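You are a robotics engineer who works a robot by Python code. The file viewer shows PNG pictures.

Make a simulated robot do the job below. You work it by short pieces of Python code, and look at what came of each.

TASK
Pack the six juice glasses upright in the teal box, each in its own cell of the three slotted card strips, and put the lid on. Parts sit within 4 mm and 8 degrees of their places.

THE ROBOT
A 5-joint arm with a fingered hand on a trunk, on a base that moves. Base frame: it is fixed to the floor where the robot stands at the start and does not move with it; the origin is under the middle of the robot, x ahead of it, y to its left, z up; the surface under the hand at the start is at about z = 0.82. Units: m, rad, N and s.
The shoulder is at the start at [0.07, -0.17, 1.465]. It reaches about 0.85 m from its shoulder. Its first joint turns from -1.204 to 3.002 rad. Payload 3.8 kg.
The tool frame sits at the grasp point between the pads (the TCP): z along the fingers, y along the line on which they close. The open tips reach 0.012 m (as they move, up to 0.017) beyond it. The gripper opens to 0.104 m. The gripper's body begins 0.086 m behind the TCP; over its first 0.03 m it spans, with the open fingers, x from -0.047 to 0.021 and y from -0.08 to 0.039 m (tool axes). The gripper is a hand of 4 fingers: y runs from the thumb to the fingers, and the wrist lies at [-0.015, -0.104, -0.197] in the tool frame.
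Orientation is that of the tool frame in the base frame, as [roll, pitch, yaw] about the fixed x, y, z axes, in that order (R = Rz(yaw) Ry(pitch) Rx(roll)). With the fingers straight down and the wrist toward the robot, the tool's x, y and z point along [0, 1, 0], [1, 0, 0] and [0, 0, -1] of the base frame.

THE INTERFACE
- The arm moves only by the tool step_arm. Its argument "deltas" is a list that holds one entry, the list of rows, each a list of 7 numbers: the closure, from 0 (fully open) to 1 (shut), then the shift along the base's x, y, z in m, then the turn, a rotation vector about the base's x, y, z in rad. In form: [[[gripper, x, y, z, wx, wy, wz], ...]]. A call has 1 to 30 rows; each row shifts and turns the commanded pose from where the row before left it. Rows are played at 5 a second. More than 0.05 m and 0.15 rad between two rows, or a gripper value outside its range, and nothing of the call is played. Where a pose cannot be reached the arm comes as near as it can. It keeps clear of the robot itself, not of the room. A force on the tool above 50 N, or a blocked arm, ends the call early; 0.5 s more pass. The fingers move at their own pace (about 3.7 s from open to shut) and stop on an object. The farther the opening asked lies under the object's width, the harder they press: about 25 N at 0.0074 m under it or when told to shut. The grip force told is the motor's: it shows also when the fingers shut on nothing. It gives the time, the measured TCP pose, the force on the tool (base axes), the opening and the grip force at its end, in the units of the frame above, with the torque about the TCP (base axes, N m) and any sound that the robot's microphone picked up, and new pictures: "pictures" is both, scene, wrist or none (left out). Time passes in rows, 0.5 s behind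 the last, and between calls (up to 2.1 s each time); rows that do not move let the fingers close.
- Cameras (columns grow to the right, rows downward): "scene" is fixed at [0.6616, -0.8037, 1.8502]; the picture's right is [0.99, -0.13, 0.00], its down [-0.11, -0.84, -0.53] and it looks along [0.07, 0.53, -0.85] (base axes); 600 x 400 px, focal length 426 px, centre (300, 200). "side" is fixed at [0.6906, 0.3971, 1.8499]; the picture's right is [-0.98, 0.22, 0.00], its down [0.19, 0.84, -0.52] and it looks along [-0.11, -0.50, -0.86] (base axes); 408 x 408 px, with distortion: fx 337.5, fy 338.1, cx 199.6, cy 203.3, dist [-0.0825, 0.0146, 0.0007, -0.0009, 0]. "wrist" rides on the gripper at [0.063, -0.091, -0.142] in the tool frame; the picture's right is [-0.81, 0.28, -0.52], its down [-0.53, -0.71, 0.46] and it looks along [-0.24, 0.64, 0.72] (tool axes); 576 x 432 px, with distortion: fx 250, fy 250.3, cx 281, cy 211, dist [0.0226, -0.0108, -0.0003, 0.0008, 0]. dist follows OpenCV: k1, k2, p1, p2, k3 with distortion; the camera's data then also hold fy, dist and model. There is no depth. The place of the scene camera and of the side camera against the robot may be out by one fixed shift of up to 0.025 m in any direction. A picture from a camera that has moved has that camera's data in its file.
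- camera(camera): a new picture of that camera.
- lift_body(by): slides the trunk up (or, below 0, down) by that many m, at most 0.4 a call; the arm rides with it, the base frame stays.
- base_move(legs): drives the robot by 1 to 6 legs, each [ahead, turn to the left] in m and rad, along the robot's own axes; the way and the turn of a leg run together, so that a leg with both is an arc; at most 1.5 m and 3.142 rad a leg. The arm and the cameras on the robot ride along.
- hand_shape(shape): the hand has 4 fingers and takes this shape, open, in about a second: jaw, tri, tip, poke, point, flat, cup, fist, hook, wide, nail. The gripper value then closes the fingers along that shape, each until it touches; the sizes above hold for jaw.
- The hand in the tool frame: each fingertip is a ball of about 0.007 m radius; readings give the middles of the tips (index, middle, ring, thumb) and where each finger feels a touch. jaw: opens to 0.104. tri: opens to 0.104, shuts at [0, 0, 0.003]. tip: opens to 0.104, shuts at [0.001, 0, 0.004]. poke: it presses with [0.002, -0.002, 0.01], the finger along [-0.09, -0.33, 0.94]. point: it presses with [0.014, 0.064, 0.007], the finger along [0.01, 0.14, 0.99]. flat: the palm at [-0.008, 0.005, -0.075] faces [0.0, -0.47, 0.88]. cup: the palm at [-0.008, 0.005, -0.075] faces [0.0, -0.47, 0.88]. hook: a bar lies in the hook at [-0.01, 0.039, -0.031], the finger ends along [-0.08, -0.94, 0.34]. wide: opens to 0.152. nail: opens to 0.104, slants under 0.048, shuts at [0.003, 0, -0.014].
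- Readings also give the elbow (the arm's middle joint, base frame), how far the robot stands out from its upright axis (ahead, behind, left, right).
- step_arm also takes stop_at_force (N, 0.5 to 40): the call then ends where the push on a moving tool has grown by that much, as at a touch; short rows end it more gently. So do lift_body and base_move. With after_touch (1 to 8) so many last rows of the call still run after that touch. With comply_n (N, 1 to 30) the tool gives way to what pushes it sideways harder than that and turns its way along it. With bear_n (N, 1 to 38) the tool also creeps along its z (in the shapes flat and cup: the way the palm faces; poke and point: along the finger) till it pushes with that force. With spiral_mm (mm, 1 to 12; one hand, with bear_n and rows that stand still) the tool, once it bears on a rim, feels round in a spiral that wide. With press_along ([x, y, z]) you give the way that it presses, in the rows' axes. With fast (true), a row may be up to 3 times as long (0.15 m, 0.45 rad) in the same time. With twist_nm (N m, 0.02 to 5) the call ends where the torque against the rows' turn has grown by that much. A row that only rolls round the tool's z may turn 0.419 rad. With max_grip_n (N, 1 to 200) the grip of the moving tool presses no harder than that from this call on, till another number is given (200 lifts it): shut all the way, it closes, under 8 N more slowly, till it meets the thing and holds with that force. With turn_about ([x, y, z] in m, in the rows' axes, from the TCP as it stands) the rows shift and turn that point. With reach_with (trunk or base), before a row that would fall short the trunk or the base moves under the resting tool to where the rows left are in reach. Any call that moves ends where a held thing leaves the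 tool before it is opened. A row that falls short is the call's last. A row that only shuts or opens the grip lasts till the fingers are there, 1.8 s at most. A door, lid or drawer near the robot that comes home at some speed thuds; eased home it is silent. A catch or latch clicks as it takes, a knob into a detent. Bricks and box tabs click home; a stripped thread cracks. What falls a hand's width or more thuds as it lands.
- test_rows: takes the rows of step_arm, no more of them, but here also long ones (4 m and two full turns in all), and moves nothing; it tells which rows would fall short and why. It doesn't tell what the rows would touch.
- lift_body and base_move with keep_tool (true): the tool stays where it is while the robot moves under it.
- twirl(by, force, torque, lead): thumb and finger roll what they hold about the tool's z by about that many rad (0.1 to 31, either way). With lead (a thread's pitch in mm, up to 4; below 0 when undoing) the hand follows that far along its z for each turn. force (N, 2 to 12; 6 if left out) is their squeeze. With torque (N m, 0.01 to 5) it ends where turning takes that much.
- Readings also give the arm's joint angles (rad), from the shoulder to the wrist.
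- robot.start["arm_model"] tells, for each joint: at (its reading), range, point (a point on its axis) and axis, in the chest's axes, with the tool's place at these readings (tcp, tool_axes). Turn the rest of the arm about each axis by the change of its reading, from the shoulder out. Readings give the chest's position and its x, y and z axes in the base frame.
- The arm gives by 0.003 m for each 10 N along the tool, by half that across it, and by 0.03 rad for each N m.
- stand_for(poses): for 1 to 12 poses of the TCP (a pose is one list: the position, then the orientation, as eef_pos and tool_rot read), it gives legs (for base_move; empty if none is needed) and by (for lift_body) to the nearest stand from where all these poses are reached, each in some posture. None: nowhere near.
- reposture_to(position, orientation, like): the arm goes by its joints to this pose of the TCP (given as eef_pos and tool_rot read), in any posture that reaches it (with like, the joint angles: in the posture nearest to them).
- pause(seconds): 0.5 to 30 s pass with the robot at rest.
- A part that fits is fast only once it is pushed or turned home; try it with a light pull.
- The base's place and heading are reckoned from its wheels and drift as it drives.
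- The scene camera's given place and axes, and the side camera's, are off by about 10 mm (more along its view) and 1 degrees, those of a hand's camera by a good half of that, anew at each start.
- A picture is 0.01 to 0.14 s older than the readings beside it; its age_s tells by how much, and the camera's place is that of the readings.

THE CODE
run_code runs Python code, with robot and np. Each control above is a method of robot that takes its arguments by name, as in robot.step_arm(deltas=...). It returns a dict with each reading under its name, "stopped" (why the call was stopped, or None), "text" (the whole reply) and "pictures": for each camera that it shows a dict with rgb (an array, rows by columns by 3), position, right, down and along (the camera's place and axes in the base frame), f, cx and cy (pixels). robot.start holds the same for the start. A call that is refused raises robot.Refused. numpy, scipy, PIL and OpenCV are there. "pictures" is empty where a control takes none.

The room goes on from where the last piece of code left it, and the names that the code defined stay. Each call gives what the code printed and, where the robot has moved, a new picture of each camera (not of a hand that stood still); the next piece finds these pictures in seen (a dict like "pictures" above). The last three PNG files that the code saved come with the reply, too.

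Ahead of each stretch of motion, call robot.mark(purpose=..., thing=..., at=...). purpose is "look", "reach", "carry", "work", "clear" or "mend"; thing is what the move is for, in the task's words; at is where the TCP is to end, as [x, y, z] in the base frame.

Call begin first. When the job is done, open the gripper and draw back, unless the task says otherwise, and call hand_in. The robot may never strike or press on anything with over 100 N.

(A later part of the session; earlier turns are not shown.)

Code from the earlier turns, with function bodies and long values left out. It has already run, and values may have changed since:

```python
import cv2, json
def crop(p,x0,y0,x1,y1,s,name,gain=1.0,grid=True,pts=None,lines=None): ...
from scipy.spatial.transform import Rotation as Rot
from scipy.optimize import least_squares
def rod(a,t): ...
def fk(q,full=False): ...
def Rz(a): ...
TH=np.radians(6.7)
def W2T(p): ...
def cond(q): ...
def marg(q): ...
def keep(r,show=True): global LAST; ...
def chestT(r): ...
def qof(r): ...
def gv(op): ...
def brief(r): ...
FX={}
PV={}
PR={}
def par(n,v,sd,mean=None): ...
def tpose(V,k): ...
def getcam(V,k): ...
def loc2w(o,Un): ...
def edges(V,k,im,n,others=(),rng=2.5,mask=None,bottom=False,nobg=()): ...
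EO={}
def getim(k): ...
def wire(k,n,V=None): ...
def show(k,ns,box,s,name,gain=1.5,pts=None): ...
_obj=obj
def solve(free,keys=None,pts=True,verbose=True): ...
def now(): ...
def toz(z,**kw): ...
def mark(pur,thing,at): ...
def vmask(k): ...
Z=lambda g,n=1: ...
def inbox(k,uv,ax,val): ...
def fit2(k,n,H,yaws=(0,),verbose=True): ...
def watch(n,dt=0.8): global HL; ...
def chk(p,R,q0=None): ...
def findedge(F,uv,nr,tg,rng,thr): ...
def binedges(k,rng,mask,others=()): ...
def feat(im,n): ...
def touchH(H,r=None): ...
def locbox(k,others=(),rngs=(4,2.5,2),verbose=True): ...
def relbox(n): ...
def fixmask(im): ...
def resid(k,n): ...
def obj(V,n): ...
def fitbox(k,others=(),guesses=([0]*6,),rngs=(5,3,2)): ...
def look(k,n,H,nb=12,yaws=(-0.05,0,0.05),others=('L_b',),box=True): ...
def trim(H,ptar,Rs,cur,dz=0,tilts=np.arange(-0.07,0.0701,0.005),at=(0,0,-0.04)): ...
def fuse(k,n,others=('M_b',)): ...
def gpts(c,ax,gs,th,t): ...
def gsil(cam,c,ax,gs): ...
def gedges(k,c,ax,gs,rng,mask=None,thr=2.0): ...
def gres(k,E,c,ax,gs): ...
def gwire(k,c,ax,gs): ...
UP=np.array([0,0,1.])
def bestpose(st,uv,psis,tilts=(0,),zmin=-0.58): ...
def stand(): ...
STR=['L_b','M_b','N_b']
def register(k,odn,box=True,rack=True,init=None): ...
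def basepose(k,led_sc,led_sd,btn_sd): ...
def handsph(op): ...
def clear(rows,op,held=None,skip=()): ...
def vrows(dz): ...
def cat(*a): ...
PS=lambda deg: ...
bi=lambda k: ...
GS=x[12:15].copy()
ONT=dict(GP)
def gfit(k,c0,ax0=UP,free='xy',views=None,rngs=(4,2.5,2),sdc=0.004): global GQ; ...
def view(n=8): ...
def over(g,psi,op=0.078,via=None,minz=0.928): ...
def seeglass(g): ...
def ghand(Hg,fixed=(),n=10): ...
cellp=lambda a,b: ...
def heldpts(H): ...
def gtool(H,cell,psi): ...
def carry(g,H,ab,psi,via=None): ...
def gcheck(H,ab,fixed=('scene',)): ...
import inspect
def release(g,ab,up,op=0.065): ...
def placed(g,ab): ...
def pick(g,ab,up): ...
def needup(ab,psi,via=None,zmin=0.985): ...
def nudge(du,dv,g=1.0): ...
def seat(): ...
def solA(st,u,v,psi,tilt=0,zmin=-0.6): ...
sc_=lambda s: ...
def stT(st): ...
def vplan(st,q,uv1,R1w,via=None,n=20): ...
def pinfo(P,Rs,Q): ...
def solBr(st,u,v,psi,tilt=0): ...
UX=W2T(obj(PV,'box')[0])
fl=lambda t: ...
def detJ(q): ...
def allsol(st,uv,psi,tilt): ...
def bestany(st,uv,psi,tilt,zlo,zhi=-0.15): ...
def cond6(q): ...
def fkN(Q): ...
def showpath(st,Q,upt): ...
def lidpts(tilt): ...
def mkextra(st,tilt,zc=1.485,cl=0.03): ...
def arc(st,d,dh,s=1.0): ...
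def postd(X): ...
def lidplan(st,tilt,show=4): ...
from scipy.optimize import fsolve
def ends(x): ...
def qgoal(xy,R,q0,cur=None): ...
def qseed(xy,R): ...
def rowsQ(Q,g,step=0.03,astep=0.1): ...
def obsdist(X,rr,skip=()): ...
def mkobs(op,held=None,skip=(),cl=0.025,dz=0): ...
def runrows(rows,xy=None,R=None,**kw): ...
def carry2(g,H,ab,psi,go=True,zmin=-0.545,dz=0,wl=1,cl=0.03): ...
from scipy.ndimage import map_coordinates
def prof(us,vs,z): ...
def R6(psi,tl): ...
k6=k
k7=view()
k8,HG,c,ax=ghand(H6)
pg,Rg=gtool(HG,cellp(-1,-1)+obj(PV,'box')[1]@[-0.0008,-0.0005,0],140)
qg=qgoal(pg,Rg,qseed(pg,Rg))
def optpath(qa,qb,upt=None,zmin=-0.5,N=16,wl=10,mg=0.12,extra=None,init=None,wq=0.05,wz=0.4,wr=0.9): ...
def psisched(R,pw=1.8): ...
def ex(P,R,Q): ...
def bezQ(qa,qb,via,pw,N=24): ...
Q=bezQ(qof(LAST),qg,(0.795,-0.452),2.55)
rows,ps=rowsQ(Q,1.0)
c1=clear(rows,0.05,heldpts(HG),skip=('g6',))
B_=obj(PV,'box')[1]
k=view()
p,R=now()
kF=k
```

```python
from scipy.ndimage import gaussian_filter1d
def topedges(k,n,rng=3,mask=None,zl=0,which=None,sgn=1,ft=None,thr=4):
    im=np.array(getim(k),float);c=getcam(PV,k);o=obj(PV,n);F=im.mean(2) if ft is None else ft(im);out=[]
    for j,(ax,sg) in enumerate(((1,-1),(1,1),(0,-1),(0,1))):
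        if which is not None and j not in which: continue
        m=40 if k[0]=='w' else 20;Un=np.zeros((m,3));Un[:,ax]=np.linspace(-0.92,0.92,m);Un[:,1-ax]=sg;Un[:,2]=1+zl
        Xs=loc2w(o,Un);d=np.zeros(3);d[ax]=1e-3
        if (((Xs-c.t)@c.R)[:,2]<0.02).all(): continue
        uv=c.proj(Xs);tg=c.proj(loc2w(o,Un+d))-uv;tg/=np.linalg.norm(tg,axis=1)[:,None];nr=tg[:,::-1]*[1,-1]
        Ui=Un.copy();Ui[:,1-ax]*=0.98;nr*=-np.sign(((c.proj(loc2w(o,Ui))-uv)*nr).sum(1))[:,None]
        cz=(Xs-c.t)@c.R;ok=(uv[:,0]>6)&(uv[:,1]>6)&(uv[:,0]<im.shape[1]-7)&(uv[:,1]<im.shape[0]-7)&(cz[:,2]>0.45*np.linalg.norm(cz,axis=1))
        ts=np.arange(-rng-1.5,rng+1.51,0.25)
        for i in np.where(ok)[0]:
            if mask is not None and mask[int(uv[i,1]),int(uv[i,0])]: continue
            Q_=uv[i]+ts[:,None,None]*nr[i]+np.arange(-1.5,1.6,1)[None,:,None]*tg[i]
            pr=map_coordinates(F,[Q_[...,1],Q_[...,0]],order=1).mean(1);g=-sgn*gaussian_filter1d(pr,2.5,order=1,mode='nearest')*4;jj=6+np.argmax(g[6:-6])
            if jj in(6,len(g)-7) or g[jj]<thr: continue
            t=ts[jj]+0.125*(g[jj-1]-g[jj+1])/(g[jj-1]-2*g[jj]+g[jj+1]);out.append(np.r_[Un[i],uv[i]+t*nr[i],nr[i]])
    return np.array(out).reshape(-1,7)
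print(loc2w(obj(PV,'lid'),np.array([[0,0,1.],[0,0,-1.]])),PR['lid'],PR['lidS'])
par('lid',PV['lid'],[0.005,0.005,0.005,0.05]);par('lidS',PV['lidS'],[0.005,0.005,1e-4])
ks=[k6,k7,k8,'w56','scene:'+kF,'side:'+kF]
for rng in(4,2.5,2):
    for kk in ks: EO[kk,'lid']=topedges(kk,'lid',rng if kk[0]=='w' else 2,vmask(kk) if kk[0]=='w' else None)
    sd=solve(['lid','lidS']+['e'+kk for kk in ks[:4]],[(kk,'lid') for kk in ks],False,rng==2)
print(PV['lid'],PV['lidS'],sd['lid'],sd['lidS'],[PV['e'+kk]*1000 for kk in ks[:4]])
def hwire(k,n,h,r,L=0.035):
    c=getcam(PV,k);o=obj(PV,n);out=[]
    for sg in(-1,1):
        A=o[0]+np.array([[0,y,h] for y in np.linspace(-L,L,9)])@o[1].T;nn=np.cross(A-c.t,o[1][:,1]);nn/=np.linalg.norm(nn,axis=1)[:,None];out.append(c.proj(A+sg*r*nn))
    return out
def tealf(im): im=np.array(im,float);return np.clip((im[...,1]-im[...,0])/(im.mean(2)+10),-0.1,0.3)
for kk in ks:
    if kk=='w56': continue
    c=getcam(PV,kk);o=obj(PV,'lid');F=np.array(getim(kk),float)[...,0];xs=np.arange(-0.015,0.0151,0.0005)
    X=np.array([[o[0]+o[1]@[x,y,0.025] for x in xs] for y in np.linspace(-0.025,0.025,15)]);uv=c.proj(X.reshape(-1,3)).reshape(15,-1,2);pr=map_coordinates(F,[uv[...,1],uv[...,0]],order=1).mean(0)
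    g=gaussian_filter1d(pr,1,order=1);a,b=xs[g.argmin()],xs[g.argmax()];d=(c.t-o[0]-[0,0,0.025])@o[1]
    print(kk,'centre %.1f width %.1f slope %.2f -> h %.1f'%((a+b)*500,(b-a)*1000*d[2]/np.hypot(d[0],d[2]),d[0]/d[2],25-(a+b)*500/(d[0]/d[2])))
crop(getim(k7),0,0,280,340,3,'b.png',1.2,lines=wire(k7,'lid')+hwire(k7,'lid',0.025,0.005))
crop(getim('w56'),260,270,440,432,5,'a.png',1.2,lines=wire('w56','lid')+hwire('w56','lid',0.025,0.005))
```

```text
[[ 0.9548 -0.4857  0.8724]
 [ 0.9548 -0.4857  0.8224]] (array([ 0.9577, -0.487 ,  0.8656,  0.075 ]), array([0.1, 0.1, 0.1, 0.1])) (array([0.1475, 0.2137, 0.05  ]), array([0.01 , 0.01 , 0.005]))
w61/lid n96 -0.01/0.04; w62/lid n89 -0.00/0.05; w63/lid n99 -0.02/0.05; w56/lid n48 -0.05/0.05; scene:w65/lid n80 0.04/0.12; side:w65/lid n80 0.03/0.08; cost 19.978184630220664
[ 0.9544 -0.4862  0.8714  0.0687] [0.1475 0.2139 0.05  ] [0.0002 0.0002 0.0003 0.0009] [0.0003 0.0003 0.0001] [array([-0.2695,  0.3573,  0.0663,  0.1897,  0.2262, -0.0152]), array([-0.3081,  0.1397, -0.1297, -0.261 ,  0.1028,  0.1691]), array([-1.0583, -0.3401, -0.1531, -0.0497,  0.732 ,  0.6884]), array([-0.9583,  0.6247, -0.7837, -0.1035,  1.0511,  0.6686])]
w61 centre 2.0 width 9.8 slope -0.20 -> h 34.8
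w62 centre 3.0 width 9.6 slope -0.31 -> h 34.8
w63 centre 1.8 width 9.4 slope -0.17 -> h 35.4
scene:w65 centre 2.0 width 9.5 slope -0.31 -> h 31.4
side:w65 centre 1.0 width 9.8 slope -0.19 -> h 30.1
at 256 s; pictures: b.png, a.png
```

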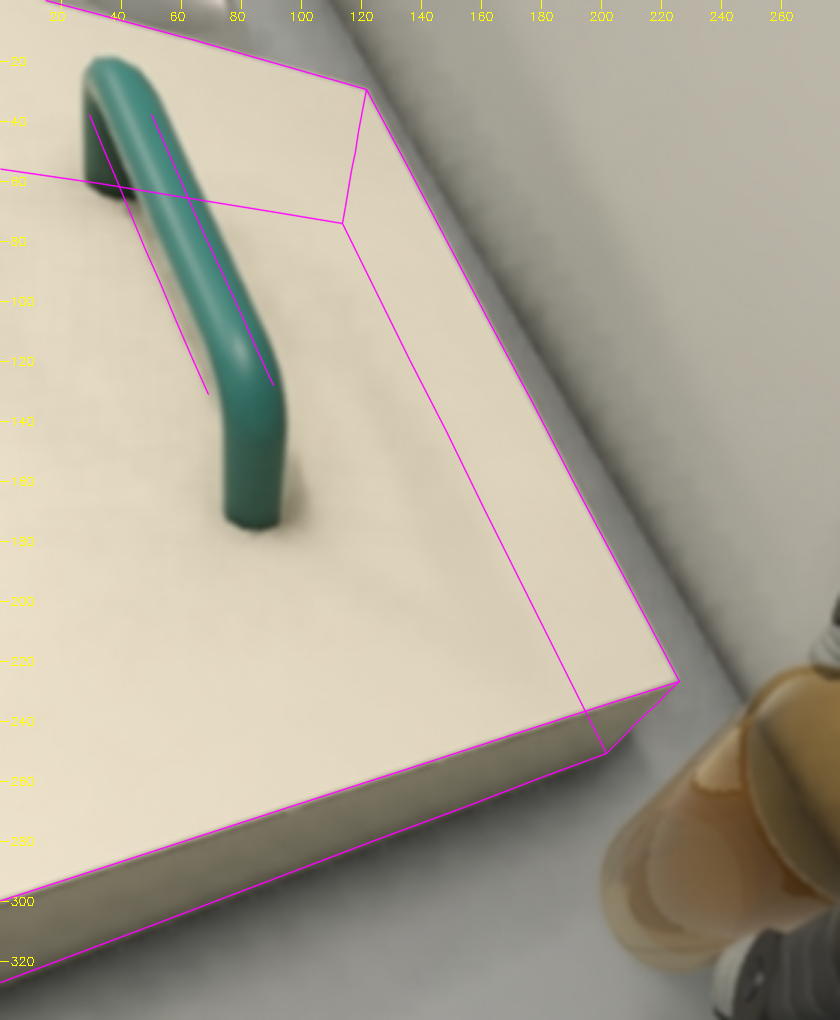

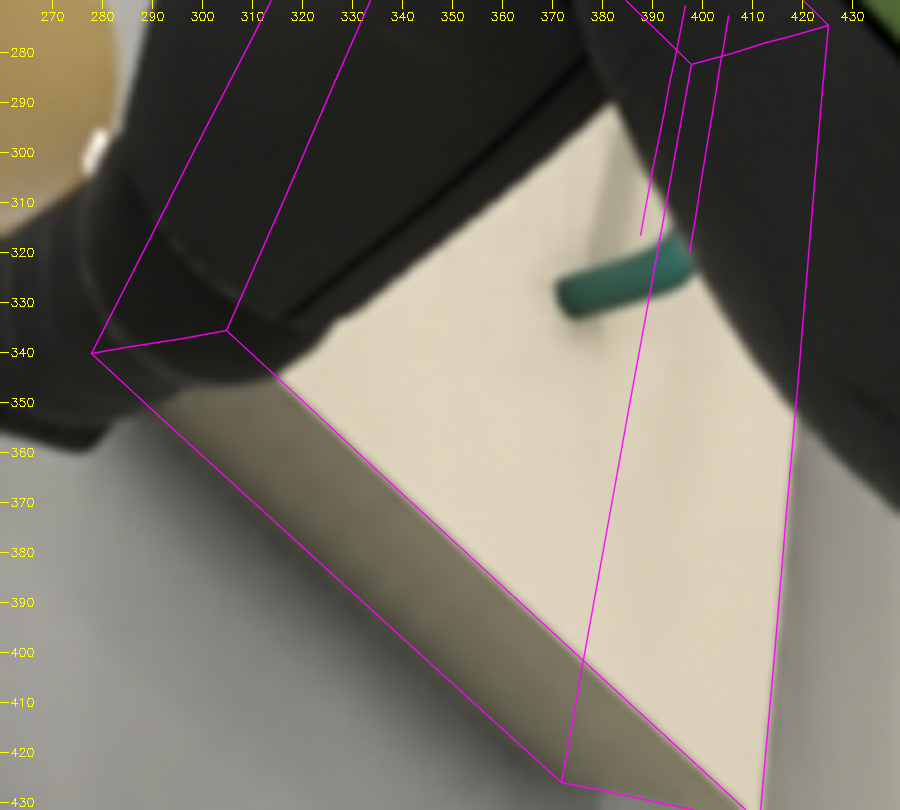

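```python
def hcurve(a,b,h,w):
    P_=[np.array([-a,-0.002]),np.array([-b,h]),np.array([b,h]),np.array([a,-0.002])];un=lambda v:v/np.linalg.norm(v);t=np.linspace(0,1,25)[:,None]
    s1,e1=P_[1]+w*un(P_[0]-P_[1]),P_[1]+[w,0];h1=np.vstack([P_[0]+(s1-P_[0])*t,(1-t)**2*s1+2*t*(1-t)*P_[1]+t*t*e1,e1+(np.array([0,h])-e1)*np.linspace(0,1,40)[:,None]])
    C=np.vstack([h1,h1[::-1]*[-1,1]]);return np.c_[np.zeros(len(C)),C]
o=obj(PV,'lid');RY=[]
for kk in ks:
    c=getcam(PV,kk);im=cv2.resize(np.array(getim(kk),np.float32),None,fx=4,fy=4,interpolation=cv2.INTER_CUBIC)
    uvc=c.proj(o[0]+hcurve(0.048,0.042,0.034,0.012)@o[1].T);mm=np.zeros(im.shape[:2],np.uint8);cv2.polylines(mm,[np.int32((uvc+0.5)*4)],False,1,160 if kk[0]=='w' else 40)
    ref=np.percentile(im[...,0][mm>0],80);m=((im[...,0]<0.62*ref)&(mm>0)).astype(np.uint8)
    cn=np.vstack([x[:,0] for x in cv2.findContours(m,cv2.RETR_LIST,cv2.CHAIN_APPROX_NONE)[0]])[::8];uv=(cn+0.5)/4-0.5
    if kk=='w56': uv=uv[(uv[:,0]<391)&(uv[:,1]>315)&(uv[:,0]>370)&(uv[:,1]<338)]
    feet=c.proj(o[0]+np.array([[0,0.048,0],[0,-0.048,0]])@o[1].T);dd=np.linalg.norm(uv[:,None]-feet,axis=2).min(1);uv=uv[dd>(16 if kk in ks[:3] else 5)]
    D=np.array([c.ray(x) for x in uv]);D/=np.linalg.norm(D,axis=1)[:,None];RY.append((c.t,D))
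def f(x):
    C=o[0]+(hcurve(*x[:4])+[x[5],x[6],0])@o[1].T
    return np.concatenate([(np.linalg.norm(np.cross((C-t)[None],D[:,None]),axis=2).min(1)-x[4])*1000 for t,D in RY])
s=least_squares(f,[0.048,0.042,0.034,0.012,0.0047,0,0],loss='soft_l1',f_scale=0.3,x_scale=0.01);print(s.x*1000,np.median(np.abs(s.fun)))
HC=hcurve(*s.x[:4]);HH=s.x[2]
crop(getim(k7),0,0,160,200,5,'b.png',1.2,lines=[getcam(PV,k7).proj(o[0]+HC@o[1].T)])
im=np.array(getim(ks[4]));crop(im,340,230,450,350,9,'a.png',1.3,lines=[getcam(PV,'scene').proj(o[0]+HC@o[1].T)])
```

```text
[45.1224 38.6028 32.1823  6.9847  4.5976  0.3604 -1.1131] 0.12807369695795862
at 256 s; pictures: b.png, a.png
```

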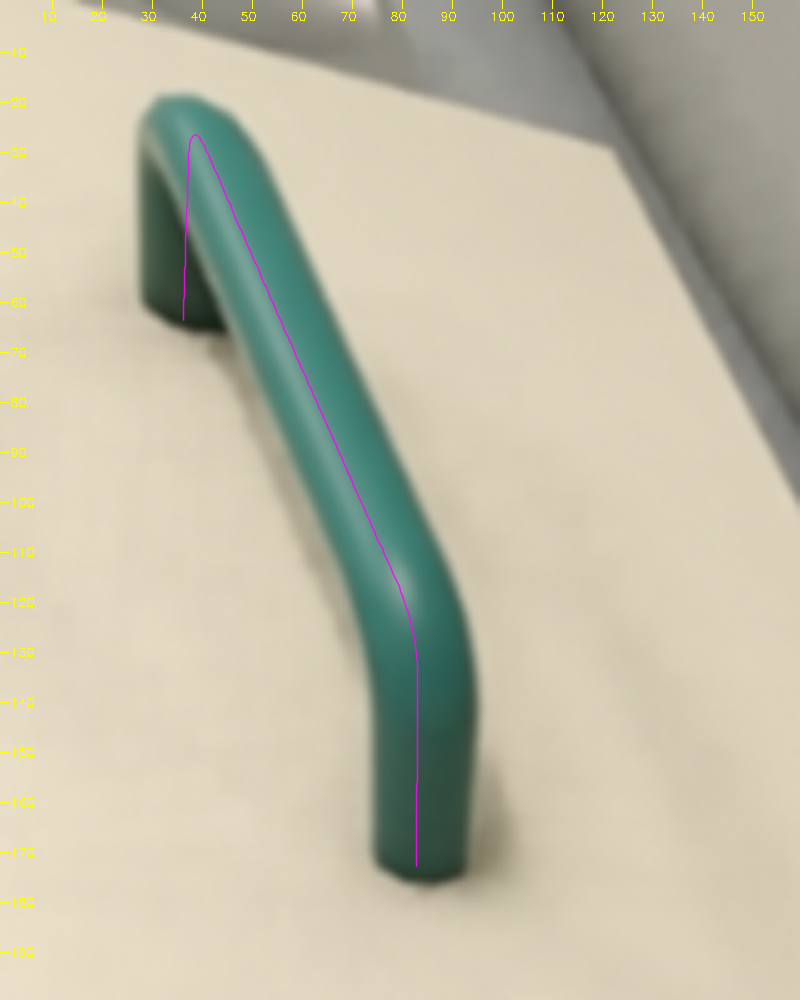

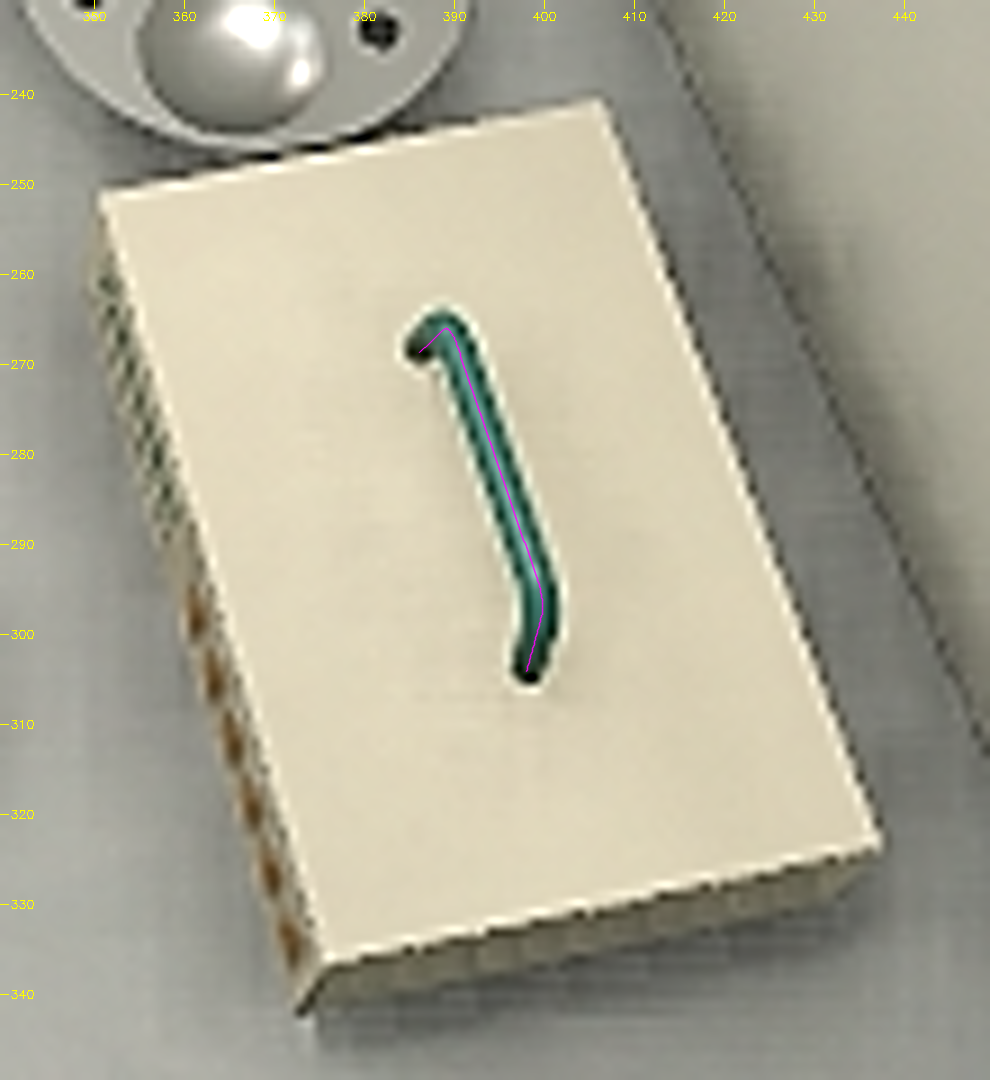

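```python
ONT['g6']=np.r_[cellp(-1,-1)[:2],0.912]
UL=W2T(PV['lid'][:3]);st3=tuple(stand());psiL=np.degrees(PV['lid'][3]-TH);psiB=np.degrees(PV['box'][3]-TH);print(st3,UL,psiL,psiB)
for tilt in(-0.27,-0.3,-0.33):
    pk=[s for s in allsol(st3,UL,psiL,tilt) if s[1][0]<1.2 and s[1][4]>0];print(tilt,'pick',pk);L=[]
    for d in np.arange(0.22,0.42,0.02):
        for dh in range(4,30,2):
            s4=arc(st3,d,dh);b=bestany(s4,UX,psiB,tilt,-0.47)
            if b is None or b[2][4]<0: continue
            p,R=fk(b[2]);X=p+lidpts(tilt)@R.T-[0,0,0.01]
            cl=min(postd(X@Rz(np.radians(s_[2])).T+[s_[0],s_[1],1.485]) for s in np.linspace(0,1,15) for s_ in[arc(st3,d,dh,s)])
            L.append((b[0] if cl>0.025 else cl-0.025,round(float(d),2),dh,np.round(s4,3),b,round(float(cl),3)))
    for l in sorted(L,key=lambda l:-l[0])[:3]: print('   ',l)
TL=-0.3
RL=PS(psiL)@rod([1,0,0],TL);pL=PV['lid'][:3]+[0,0,0.032]-RL@[0,0,0.002]
qP=qgoal(pL,RL,[s for s in allsol(st3,UL,psiL,TL) if s[1][0]<1.2 and s[1][4]>0][0][1])
up=1.484-LAST['chest position'][2]
Q1,c_=optpath(qof(LAST),qP,-UP,zmin=-0.515,extra=mkobs(0.05,cl=0.04,dz=up),wl=0.05,mg=0.15);showpath(st3,Q1,-UP)
```

```text
(np.float64(0.13952427814482726), np.float64(-0.6984827277029083), np.float64(88.1401081296591)) [ 0.8911 -0.5942] -2.7638644939466888 -0.20793221865608782
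-0.27 pick [(-0.531, array([-0.68,  1.02,  1.09, -0.71,  2.14]), 0.48, 0.11, 0.4)]
    (0.21, 0.34, 14, array([  0.109,  -0.361, 102.14 ]), (0.21, -0.437, array([-0.98,  1.02,  2.26, -1.84,  2.5 ]), 0.46), 0.028)
    (0.155, 0.36, 12, array([  0.114,  -0.34 , 100.14 ]), (0.155, -0.419, array([-1.04,  1.06,  2.35, -1.88,  2.55]), 0.39), 0.042)
    (0.147, 0.34, 12, array([  0.115,  -0.36 , 100.14 ]), (0.147, -0.422, array([-0.94,  1.03,  2.32, -1.9 ,  2.45]), 0.43), 0.04)
-0.3 pick [(-0.512, array([-0.77,  1.08,  1.18, -0.77,  2.24]), 0.38, 0.12, 0.39)]
    (0.156, 0.34, 14, array([  0.109,  -0.361, 102.14 ]), (0.156, -0.425, array([-0.99,  1.04,  2.29, -1.89,  2.52]), 0.45), 0.029)
    (0.136, 0.32, 14, array([  0.111,  -0.381, 102.14 ]), (0.136, -0.426, array([-0.9 ,  1.01,  2.27, -1.91,  2.44]), 0.48), 0.029)
    (0.115, 0.3, 14, array([  0.113,  -0.4  , 102.14 ]), (0.115, -0.425, array([-0.82,  0.98,  2.24, -1.93,  2.36]), 0.5), 0.026)
-0.33 pick [(-0.495, array([-0.86,  1.14,  1.25, -0.82,  2.34]), 0.29, 0.12, 0.38)]
    (0.163, 0.34, 16, array([  0.103,  -0.362, 104.14 ]), (0.163, -0.427, array([-1.03,  1.05,  2.27, -1.88,  2.57]), 0.47), 0.028)
    (0.104, 0.36, 14, array([  0.107,  -0.341, 102.14 ]), (0.104, -0.41, array([-1.09,  1.09,  2.35, -1.93,  2.62]), 0.41), 0.042)
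    (0.102, 0.34, 14, array([  0.109,  -0.361, 102.14 ]), (0.102, -0.412, array([-0.99,  1.06,  2.33, -1.94,  2.53]), 0.44), 0.038)
[ 0.514 -0.208 -0.24 ] psi 140 tilt [ 0.01 -0.11] [-0.66  2.14  1.69  0.5   1.45] c6 0.46 det -0.54
[ 0.559 -0.212 -0.248] psi 134 tilt [ 0.08 -0.09] [-0.69  2.05  1.55  0.61  1.49] c6 0.48 det -0.61
[ 0.604 -0.219 -0.256] psi 127 tilt [ 0.11 -0.08] [-0.71  1.98  1.42  0.68  1.53] c6 0.49 det -0.68
[ 0.648 -0.228 -0.262] psi 119 tilt [ 0.14 -0.08] [-0.72  1.92  1.3   0.73  1.59] c6 0.50 det -0.72
[ 0.69  -0.24  -0.268] psi 111 tilt [ 0.15 -0.09] [-0.74  1.86  1.2   0.76  1.65] c6 0.51 det -0.75
[ 0.731 -0.255 -0.274] psi 103 tilt [ 0.16 -0.1 ] [-0.75  1.82  1.1   0.77  1.71] c6 0.51 det -0.76
[ 0.769 -0.273 -0.281] psi 95 tilt [ 0.15 -0.11] [-0.77  1.77  1.01  0.76  1.78] c6 0.51 det -0.77
[ 0.804 -0.292 -0.29 ] psi 87 tilt [ 0.14 -0.12] [-0.79  1.73  0.94  0.73  1.85] c6 0.51 det -0.77
[ 0.836 -0.315 -0.302] psi 78 tilt [ 0.13 -0.13] [-0.81  1.69  0.89  0.69  1.91] c6 0.51 det -0.77
[ 0.864 -0.339 -0.318] psi 69 tilt [ 0.11 -0.14] [-0.83  1.65  0.86  0.61  1.98] c6 0.50 det -0.77
[ 0.887 -0.367 -0.34 ] psi 60 tilt [ 0.08 -0.15] [-0.86  1.6   0.85  0.51  2.05] c6 0.47 det -0.78
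[ 0.903 -0.397 -0.369] psi 51 tilt [ 0.04 -0.14] [-0.9   1.56  0.88  0.36  2.13] c6 0.41 det -0.77
[ 0.912 -0.431 -0.401] psi 41 tilt [-0.01 -0.13] [-0.93  1.5   0.95  0.16  2.2 ] c6 0.33 det -0.71
[ 0.915 -0.468 -0.432] psi 31 tilt [-0.08 -0.12] [-0.94  1.43  1.04 -0.07  2.25] c6 0.25 det -0.56
[ 0.911 -0.508 -0.461] psi 20 tilt [-0.16 -0.1 ] [-0.92  1.33  1.12 -0.31  2.27] c6 0.19 det -0.30
[ 0.902 -0.55  -0.487] psi 9 tilt [-0.23 -0.06] [-0.86  1.21  1.18 -0.55  2.27] c6 0.19 det 0.03
[ 0.891 -0.594 -0.511] psi -3 tilt [-0.3   0.01] [-0.77  1.09  1.18 -0.77  2.25] c6 0.25 det 0.39
at 256 s; pictures: none, as the robot has not moved
```

```python
L=[]
for su in np.arange(0.0,0.15,0.02):
    for sv in np.arange(-0.56,-0.28,0.02):
        for h in range(90,122,2):
            b=bestany((su,sv,h),UX,psiB,TL,-0.47)
            if b is None or b[2][4]<0: continue
            x=fsolve(lambda x:np.array(arc(arc(st3,0.06,x[0]),x[1],x[2]))-(su,sv,h),[15,0.3,0])
            p,R=fk(b[2]);X=p+lidpts(TL)@R.T-[0,0,0.01]
            cl=min(postd(X@Rz(np.radians(s_[2])).T+[s_[0],s_[1],1.485]) for s in np.linspace(0,1,8) for s_ in[arc(st3,0.06,x[0],s),arc(arc(st3,0.06,x[0]),x[1],x[2],s)])
            L.append((round(float(min(marg(b[2]),cond(b[2]))),3),np.round((su,sv,h),2),np.round(x,2),b[1:],round(float(cl),3)))
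for l in sorted([l for l in L if l[-1]>0.022],key=lambda l:-l[0])[:10]: print(l)
print()
for l in sorted(L,key=lambda l:-l[0])[:4]: print(l)
qX=sorted([l for l in L if l[-1]>0.022],key=lambda l:-l[0])[0][3][1]
upt=RL.T@UP
Q2,c_=optpath(qP,qX,upt,zmin=-0.515,wl=3,mg=0.15);showpath(st3,Q2,upt)
def rawrows(Q,g=1.0):
    c,Rc=chestT(LAST);P,R=fkN(Q);dr=Rot.from_matrix(R[1:]@R[:-1].transpose(0,2,1)).as_rotvec();return [np.c_[np.full(len(dr),g),np.diff(P,axis=0)@Rc.T,dr@Rc.T].tolist()]
print(robot.test_rows(deltas=rawrows(np.vstack([Q1,Q2[2::2]])))['text'])
```

```text
(0.306, array([ 0.02, -0.4 , 92.  ]), array([ 44.21,   0.27, -40.35]), (-0.439, array([-0.65,  1.03,  2.01, -1.67,  2.14]), 0.58), 0.024)
(0.297, array([ 0.04, -0.4 , 96.  ]), array([ 34.22,   0.26, -26.36]), (-0.45, array([-0.74,  1.02,  2.03, -1.69,  2.25]), 0.6), 0.024)
(0.292, array([ 0.02, -0.38, 90.  ]), array([ 43.32,   0.29, -41.46]), (-0.432, array([-0.69,  1.06,  2.06, -1.68,  2.17]), 0.55), 0.026)
(0.283, array([ 0.04, -0.38, 94.  ]), array([ 33.61,   0.28, -27.75]), (-0.442, array([-0.78,  1.06,  2.08, -1.7 ,  2.27]), 0.55), 0.024)
(0.282, array([ 0.02, -0.38, 92.  ]), array([ 41.67,   0.29, -37.81]), (-0.444, array([-0.74,  1.06,  2.03, -1.65,  2.22]), 0.57), 0.023)
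(0.277, array([ 0.06, -0.38, 98.  ]), array([ 23.69,   0.27, -13.83]), (-0.449, array([-0.85,  1.04,  2.11, -1.73,  2.37]), 0.55), 0.033)
(0.275, array([ 0.04, -0.38, 96.  ]), array([ 31.96,   0.28, -24.1 ]), (-0.453, array([-0.82,  1.05,  2.05, -1.67,  2.32]), 0.57), 0.024)
(0.267, array([ 0.02, -0.42, 90.  ]), array([ 48.67,   0.25, -46.82]), (-0.415, array([-0.52,  1.01,  2.04, -1.74,  2.01]), 0.56), 0.024)
(0.267, array([ 0.04, -0.38, 92.  ]), array([ 35.25,   0.28, -31.39]), (-0.43, array([-0.74,  1.06,  2.12, -1.74,  2.22]), 0.53), 0.036)
(0.267, array([ 0.04, -0.36, 90.  ]), array([ 34.94,   0.3 , -33.08]), (-0.422, array([-0.78,  1.1 ,  2.17, -1.74,  2.25]), 0.49), 0.052)

(0.339, array([ 0.  , -0.48, 94.  ]), array([ 64.27,   0.21, -58.41]), (-0.432, array([-0.38,  0.96,  1.82, -1.66,  1.93]), 0.66), -0.013)
(0.337, array([ 0. , -0.5, 96. ]), array([ 67.9 ,   0.19, -60.04]), (-0.439, array([-0.35,  0.95,  1.76, -1.64,  1.92]), 0.69), -0.025)
(0.337, array([ 0.  , -0.46, 92.  ]), array([ 61.32,   0.23, -57.46]), (-0.425, array([-0.41,  0.98,  1.88, -1.67,  1.93]), 0.63), -0.003)
(0.334, array([ 0.  , -0.52, 98.  ]), array([ 72.33,   0.18, -62.47]), (-0.445, array([-0.32,  0.94,  1.69, -1.62,  1.91]), 0.71), -0.04)
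[ 0.891 -0.594 -0.511] psi -3 tilt [-0. -0.] [-0.77  1.09  1.18 -0.77  2.25] c6 0.25 det 0.39
[ 0.878 -0.586 -0.511] psi -3 tilt [-0.  0.] [-0.79  1.09  1.25 -0.83  2.26] c6 0.25 det 0.42
[ 0.864 -0.578 -0.51 ] psi -3 tilt [-0.  0.] [-0.8   1.1   1.31 -0.88  2.27] c6 0.26 det 0.44
[ 0.851 -0.571 -0.508] psi -3 tilt [-0. -0.] [-0.81  1.1   1.37 -0.94  2.28] c6 0.26 det 0.47
[ 0.838 -0.563 -0.507] psi -3 tilt [-0. -0.] [-0.82  1.1   1.43 -0.99  2.29] c6 0.27 det 0.49
[ 0.825 -0.556 -0.504] psi -3 tilt [-0. -0.] [-0.82  1.1   1.48 -1.05  2.29] c6 0.27 det 0.51
[ 0.812 -0.548 -0.502] psi -3 tilt [-0. -0.] [-0.81  1.1   1.53 -1.1   2.28] c6 0.27 det 0.53
[ 0.798 -0.541 -0.499] psi -3 tilt [-0. -0.] [-0.81  1.1   1.58 -1.16  2.28] c6 0.28 det 0.55
[ 0.785 -0.533 -0.495] psi -3 tilt [-0. -0.] [-0.8   1.1   1.63 -1.21  2.27] c6 0.28 det 0.57
[ 0.772 -0.526 -0.49 ] psi -3 tilt [-0. -0.] [-0.79  1.09  1.68 -1.26  2.26] c6 0.29 det 0.58
[ 0.759 -0.518 -0.485] psi -3 tilt [-0. -0.] [-0.78  1.09  1.73 -1.32  2.25] c6 0.29 det 0.59
[ 0.747 -0.511 -0.479] psi -3 tilt [-0. -0.] [-0.76  1.08  1.78 -1.38  2.24] c6 0.29 det 0.60
[ 0.734 -0.504 -0.473] psi -3 tilt [-0. -0.] [-0.75  1.07  1.83 -1.43  2.22] c6 0.30 det 0.60
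[ 0.722 -0.496 -0.465] psi -3 tilt [-0. -0.] [-0.73  1.06  1.88 -1.49  2.2 ] c6 0.31 det 0.61
[ 0.709 -0.489 -0.457] psi -3 tilt [-0.  0.] [-0.7   1.05  1.92 -1.55  2.18] c6 0.31 det 0.60
[ 0.697 -0.482 -0.448] psi -4 tilt [ 0. -0.] [-0.68  1.04  1.97 -1.61  2.16] c6 0.32 det 0.60
[ 0.685 -0.475 -0.439] psi -4 tilt [ 0. -0.] [-0.65  1.03  2.01 -1.67  2.14] c6 0.33 det 0.58
every row is in reach
fingertips at the last pose, as now bent (base frame): [[0.766, -0.373, 0.708], [0.768, -0.391, 0.708], [0.716, -0.411, 0.764], [0.705, -0.386, 0.69]]
at 256 s; pictures: scene, wrist, side
```

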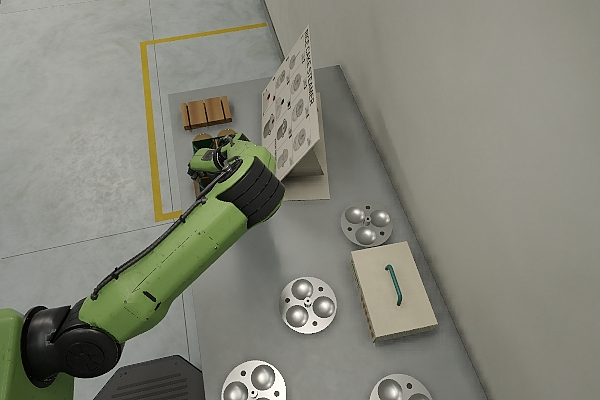

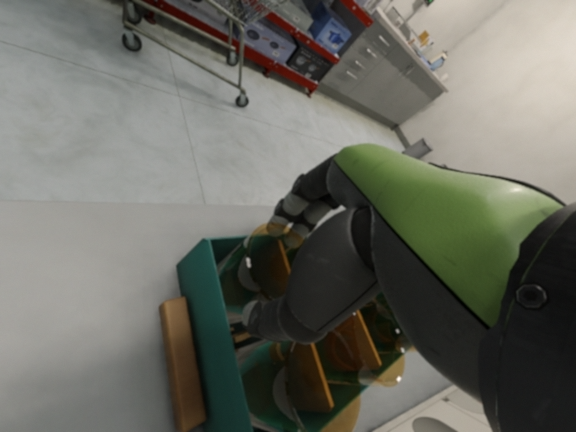

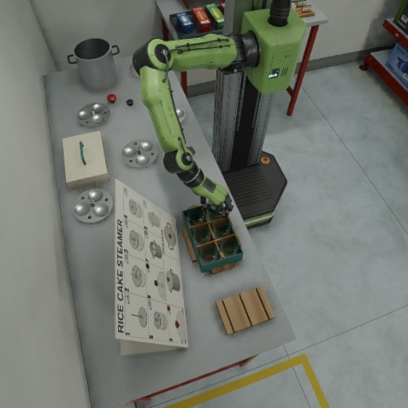

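```python
p,R=now();mark('clear','juice glass',p+[0,0,up])
brief(robot.step_arm(deltas=Z(gv(0.064))));assert all(t is None for t in LAST.get('touch',[]))
brief(robot.lift_body(by=float(1.484-LAST['chest position'][2])))
k=view(12);fitbox(k,STR);Ls=[];Ss=[];Sd=[]
for g,ab in(('g1',(-1,1)),('g3',(1,1)),('g2',(-1,0)),('g4',(1,0)),('g6',(-1,-1)),('g5',(1,-1))):
    c0=np.r_[cellp(*ab)[:2],0.912];Ls+=gwire(k,c0,UP,GS)
PV['bd'][:]=0
for g in ONT: Ss+=gwire('scene',ONT[g],UP,GS)[:1];Sd+=gwire('side',ONT[g],UP,GS)[:1]
c1,_=gfit(k,ONT['g6'],views=[k,'scene:'+k,'side:'+k]);print('placed off',(c1-cellp(-1,-1))@B_*1000)
uv=getcam(PV,k).proj(obj(PV,'box')[0]).astype(int)
crop(getim(k),uv[0]-90,uv[1]-70,uv[0]+80,min(432,uv[1]+70),6,'a.png',1.8,lines=Ls)
crop(FX[k]['scene'],175,105,275,225,8,'b.png',1.5);crop(FX[k]['side'],165,185,260,285,9,'c.png',1.5)
```

```text
{'stopped': None, 'clock': 257.2, 'eef_pos': [0.5321, -0.1416, 0.903], 'tool_rot': [3.062, 0.073, -2.141], 'force': [-0.2, 0.4, 0.7], 'mean force': [0.01, 0.02, -0.21], 'wrist_torque': [0.0, -0.01, 0.0], 'opening': 0.0636, 'finger_force': 0.0, 'fingertips': [[0.0087, 0.0393, 0.0042], [-0.0086, 0.0388, 0.0041], [-0.0255, -0.0076, -0.0553], [-0.0006, -0.0396, 0.0029]], 'joint angles': [-0.663, 2.138, 0.0, 1.688, 0.0, 0.496, 1.449], "joints allow a turn about the tool's z of": [0.0, 0.0], 'trunk travel left (down, up)': [-0.594, 0.346], 'chest position': [0.2255, -0.6761, 1.1432]}
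{'stopped': None, 'clock': 261.6, 'eef_pos': [0.5324, -0.142, 1.2433], 'tool_rot': [3.06, 0.073, -2.141], 'force': [0.4, 0.6, -0.3], 'wrist_torque': [0.01, 0.0, 0.0], 'opening': 0.0639, 'finger_force': 0.0, 'fingertips': [[0.0087, 0.0393, 0.0042], [-0.0086, 0.0388, 0.0041], [-0.0255, -0.0076, -0.0553], [-0.0006, -0.0396, 0.0029]], 'joint angles': [-0.663, 2.135, 0.0, 1.688, 0.0, 0.496, 1.447], 'trunk travel left (down, up)': [-0.935, 0.005], 'chest position': [0.2268, -0.6781, 1.4834]}
box moved [0.0474 0.4757 1.4677] [ 0.004  -0.0029 -0.0027] score 28.583371809079576
glass fit n [24, 6, 10] good 24.0 med 0.49 shift [-1.1792  0.1103  0.0001] tilt [-0.  0.]
placed off [-1.1592  0.2429 29.8105]
at 262 s; pictures: scene, wrist, side, a.png, b.png, c.png
```

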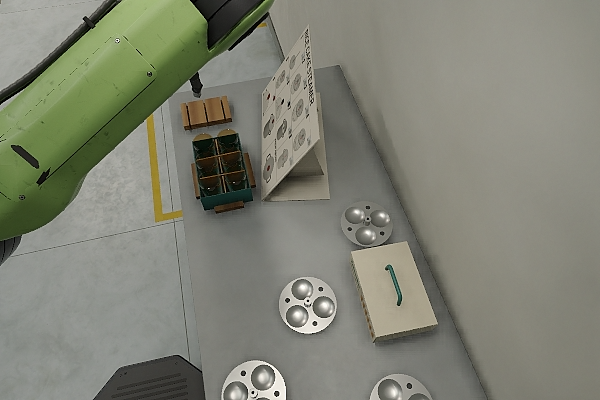

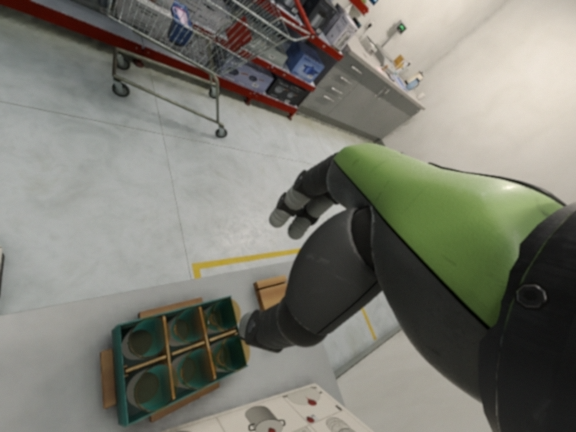

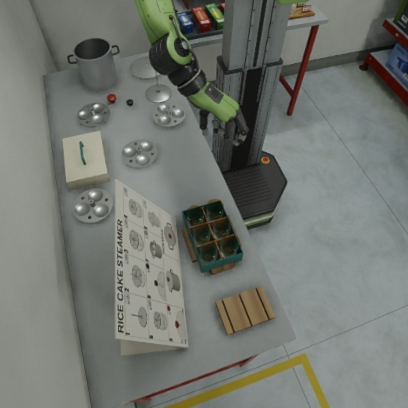

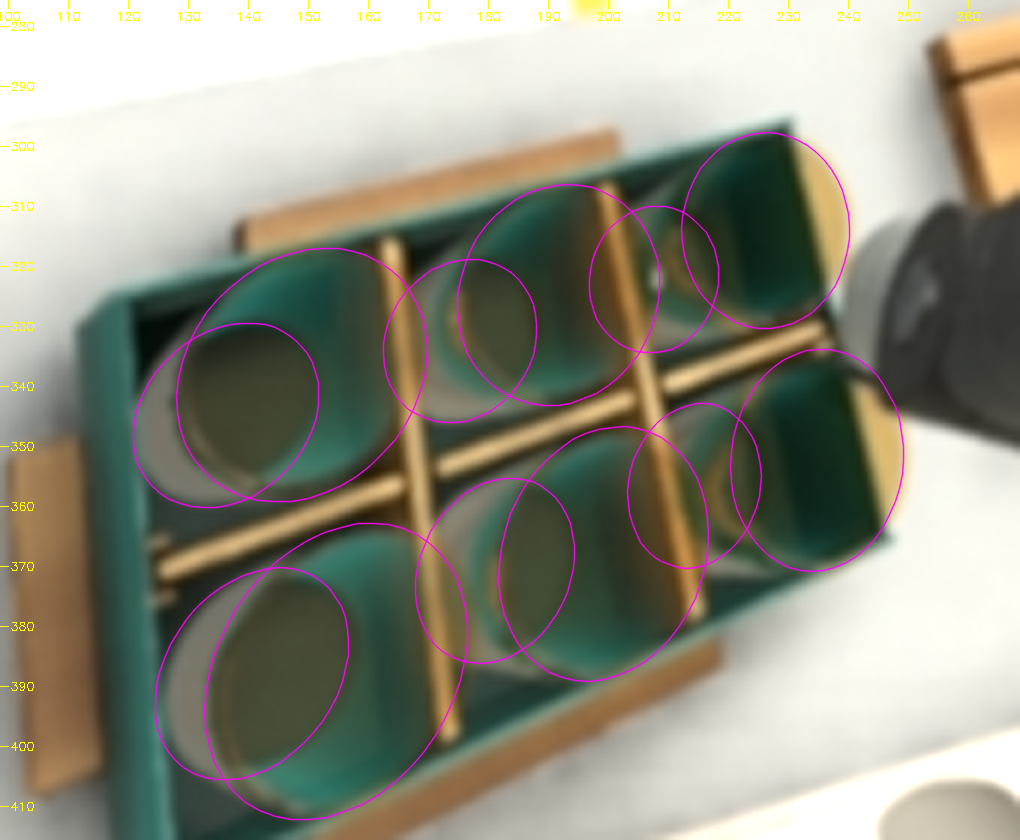

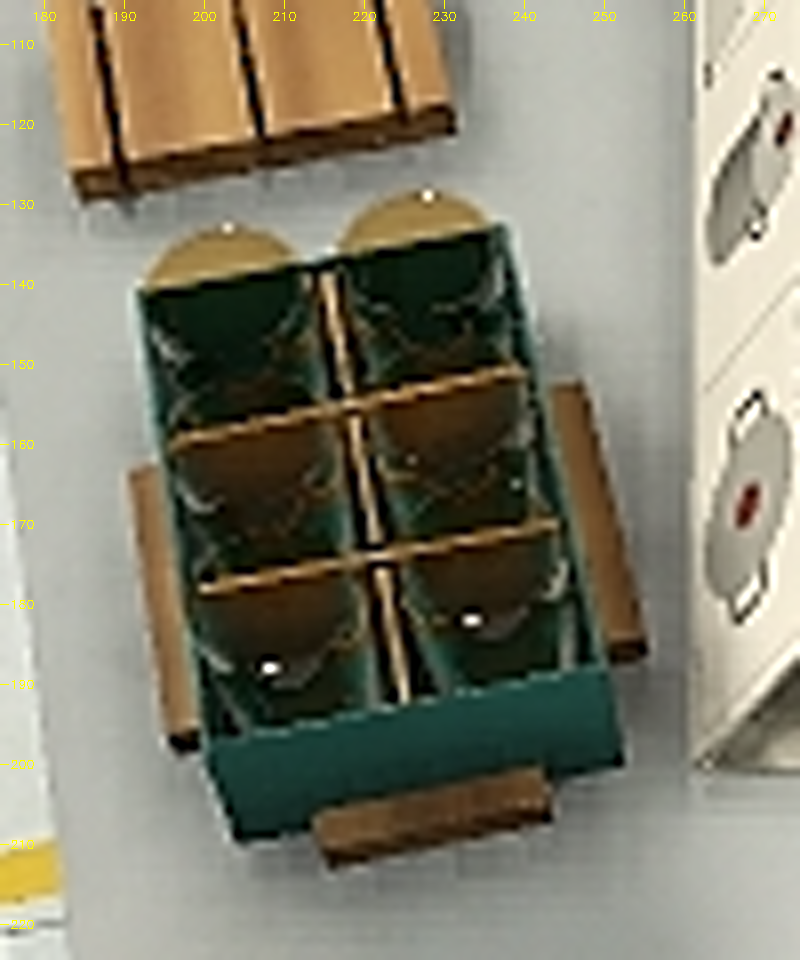

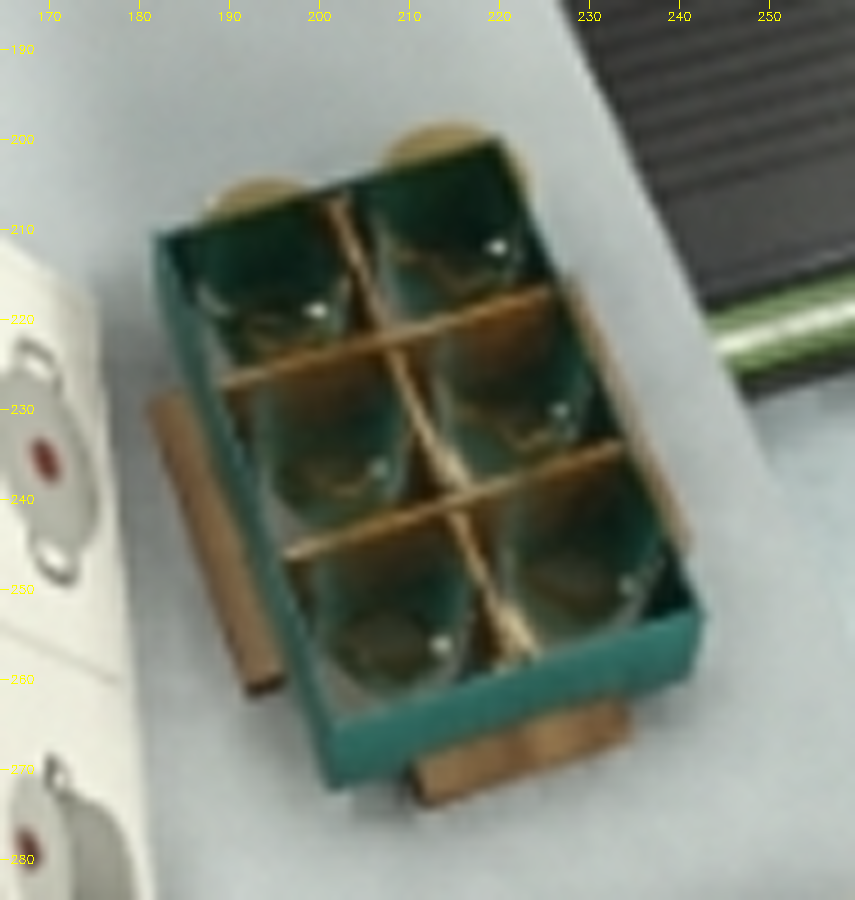

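```python
qP=qgoal(pL,RL,qP);ob=mkobs(0.05,cl=0.045)
def ex(P,R,Q): return np.r_[ob(P,R,Q),(P[:,:2]-np.linspace(P[0,:2],P[-1,:2],len(P))).ravel()*0.8]
Qi,_=optpath(qof(LAST),qP,-UP,zmin=-0.5,wl=0.05,mg=0.15,extra=lambda P,R,Q:(P-np.linspace(P[0],P[-1],len(P))).ravel()*2)
Q1,c_=optpath(qof(LAST),qP,-UP,zmin=-0.505,extra=ex,wl=0.05,mg=0.15,init=Qi);showpath(stand(),Q1,-UP)
rowsL,ps=rowsQ(Q1,gv(0.042));clear(rowsL,0.05);print(robot.test_rows(deltas=rowsL)['text'])
```

```text
[ 0.515 -0.211 -0.241] psi 140 tilt [ 0.01 -0.11] [-0.66  2.13  1.69  0.5   1.45] c6 0.46 det -0.54
[ 0.533 -0.224 -0.282] psi 132 tilt [ 0.03 -0.1 ] [-0.72  2.03  1.7   0.38  1.46] c6 0.45 det -0.68
[ 0.552 -0.24  -0.32 ] psi 123 tilt [ 0.02 -0.1 ] [-0.76  1.94  1.73  0.24  1.47] c6 0.43 det -0.77
[ 0.571 -0.259 -0.354] psi 114 tilt [-0.01 -0.09] [-0.8   1.85  1.75  0.09  1.49] c6 0.42 det -0.82
[ 0.591 -0.28  -0.383] psi 105 tilt [-0.04 -0.08] [-0.84  1.77  1.78 -0.06  1.51] c6 0.39 det -0.81
[ 0.611 -0.303 -0.407] psi 95 tilt [-0.07 -0.06] [-0.87  1.68  1.8  -0.2   1.54] c6 0.34 det -0.75
[ 0.632 -0.328 -0.428] psi 86 tilt [-0.09 -0.04] [-0.89  1.61  1.81 -0.33  1.58] c6 0.29 det -0.66
[ 0.654 -0.353 -0.444] psi 77 tilt [-0.12 -0.01] [-0.91  1.54  1.8  -0.45  1.64] c6 0.24 det -0.56
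[ 0.678 -0.379 -0.458] psi 67 tilt [-0.14  0.02] [-0.92  1.49  1.79 -0.55  1.7 ] c6 0.20 det -0.45
[ 0.704 -0.405 -0.469] psi 58 tilt [-0.15  0.04] [-0.93  1.44  1.76 -0.63  1.78] c6 0.17 det -0.34
[ 0.73  -0.431 -0.478] psi 49 tilt [-0.16  0.05] [-0.94  1.39  1.71 -0.69  1.86] c6 0.15 det -0.24
[ 0.758 -0.457 -0.484] psi 40 tilt [-0.18  0.06] [-0.95  1.35  1.66 -0.74  1.94] c6 0.14 det -0.13
[ 0.785 -0.484 -0.49 ] psi 31 tilt [-0.19  0.05] [-0.94  1.31  1.59 -0.77  2.02] c6 0.15 det -0.03
[ 0.812 -0.511 -0.495] psi 23 tilt [-0.22  0.05] [-0.93  1.26  1.52 -0.79  2.1 ] c6 0.17 det 0.08
[ 0.839 -0.539 -0.499] psi 14 tilt [-0.24  0.04] [-0.89  1.2   1.43 -0.8   2.16] c6 0.20 det 0.19
[ 0.865 -0.567 -0.505] psi 6 tilt [-0.27  0.02] [-0.84  1.14  1.32 -0.79  2.2 ] c6 0.23 det 0.30
[ 0.891 -0.595 -0.513] psi -3 tilt [-0.29  0.01] [-0.76  1.08  1.18 -0.77  2.24] c6 0.25 det 0.40
n 30 max step 0.028 0.097 marg 0.20 c6 0.14 z [1.243 1.237 1.226 1.209 1.187 1.163 1.142 1.123 1.106 1.091 1.077 1.065 1.054 1.044 1.036 1.028 1.021 1.015 1.009 1.004 1.    0.997 0.993 0.99  0.987 0.984
 0.981 0.977 0.974 0.972 0.971]
{'handle': 0.05}
every row is in reach
fingertips at the last pose, as now bent (base frame): [[0.993, -0.461, 0.978], [0.995, -0.479, 0.978], [0.935, -0.501, 1.022], [0.919, -0.477, 0.956]]
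at 262 s; pictures: scene, wrist, side
```

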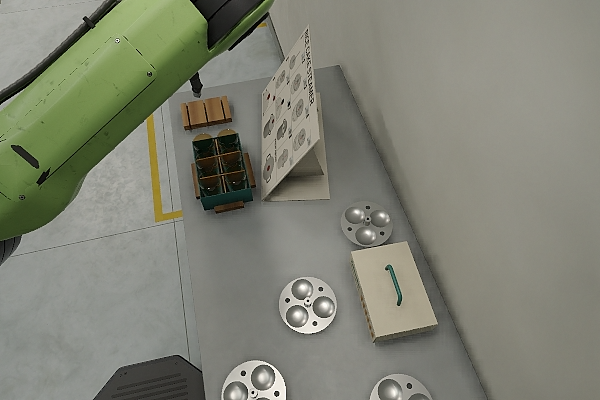

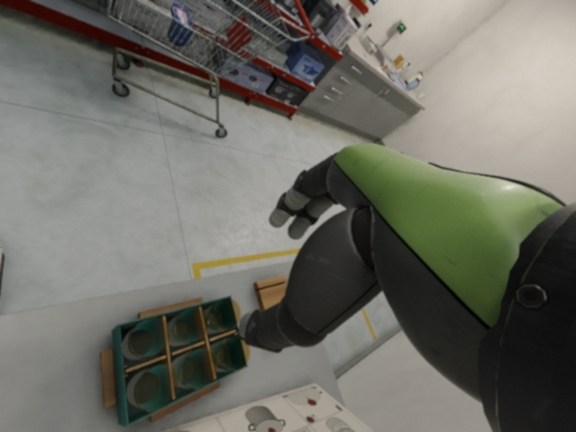

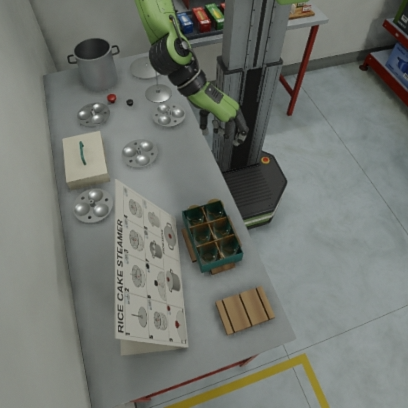

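```python
mark('reach','lid',pL)
runrows(rowsL,pL,RL)
k=view(12);kL=k
par('lid_a',np.r_[PV['lid'],0,0],[0.004,0.004,0.002,0.02,0.003,0.003])
for rng in(6,3,2):
    EO[k,'lid_a']=topedges(k,'lid_a',rng,vmask(k));sd=solve(['lid_a'],[(k,'lid_a')],False,rng==2)
o=obj(PV,'lid_a');p,R=tpose(PV,k);print((PV['lid_a']-np.r_[PV['lid'],0,0])*1000,sd)
d=o[0]+[0,0,0.032]-R@[0,0,0.002]-p;print('to go (lid axes)',d@o[1]*1000,'bar in tool',o[1][:,1]@R)
crop(getim(k),60,100,420,432,3,'a.png',1.2,lines=wire(k,'lid_a')+[getcam(PV,k).proj(o[0]+HC@o[1].T)])
```

```text
{'stopped': None, 'clock': 268.1, 'eef_pos': [0.9554, -0.4739, 0.9704], 'tool_rot': [2.843, -0.001, 1.656], 'force': [0.0, -0.2, 0.3], 'wrist_torque': [0.01, -0.05, -0.01], 'opening': 0.0416, 'finger_force': 0.1, 'fingertips': [[0.0094, 0.0278, 0.0035], [-0.0088, 0.0276, 0.0037], [-0.0249, -0.0072, -0.0547], [0.0006, -0.0289, 0.0035]], 'joint angles': [-0.763, 1.082, 0.0, 1.176, 0.0, -0.768, 2.234], "joints allow a turn about the tool's z of": [0.0, 0.0], 'trunk travel left (down, up)': [-0.935, 0.005], 'chest position': [0.226, -0.6792, 1.482]}
err [-0.2023 -0.7573] [0.0001 0.0011 0.0021] z 0.9699194940273508
w67/lid_a n109 -0.01/0.08; cost 2.0862952345432433
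[ 1.1374 -1.9922  0.3587 -1.3235 -1.1076  1.739 ] {'lid_a': array([0.0001, 0.0001, 0.0002, 0.0015, 0.0023, 0.002 ])}
to go (lid axes) [  1.3674  -1.2527 -64.2828] bar in tool [1.     0.0029 0.0022]
at 268 s; pictures: scene, wrist, side, a.png
```

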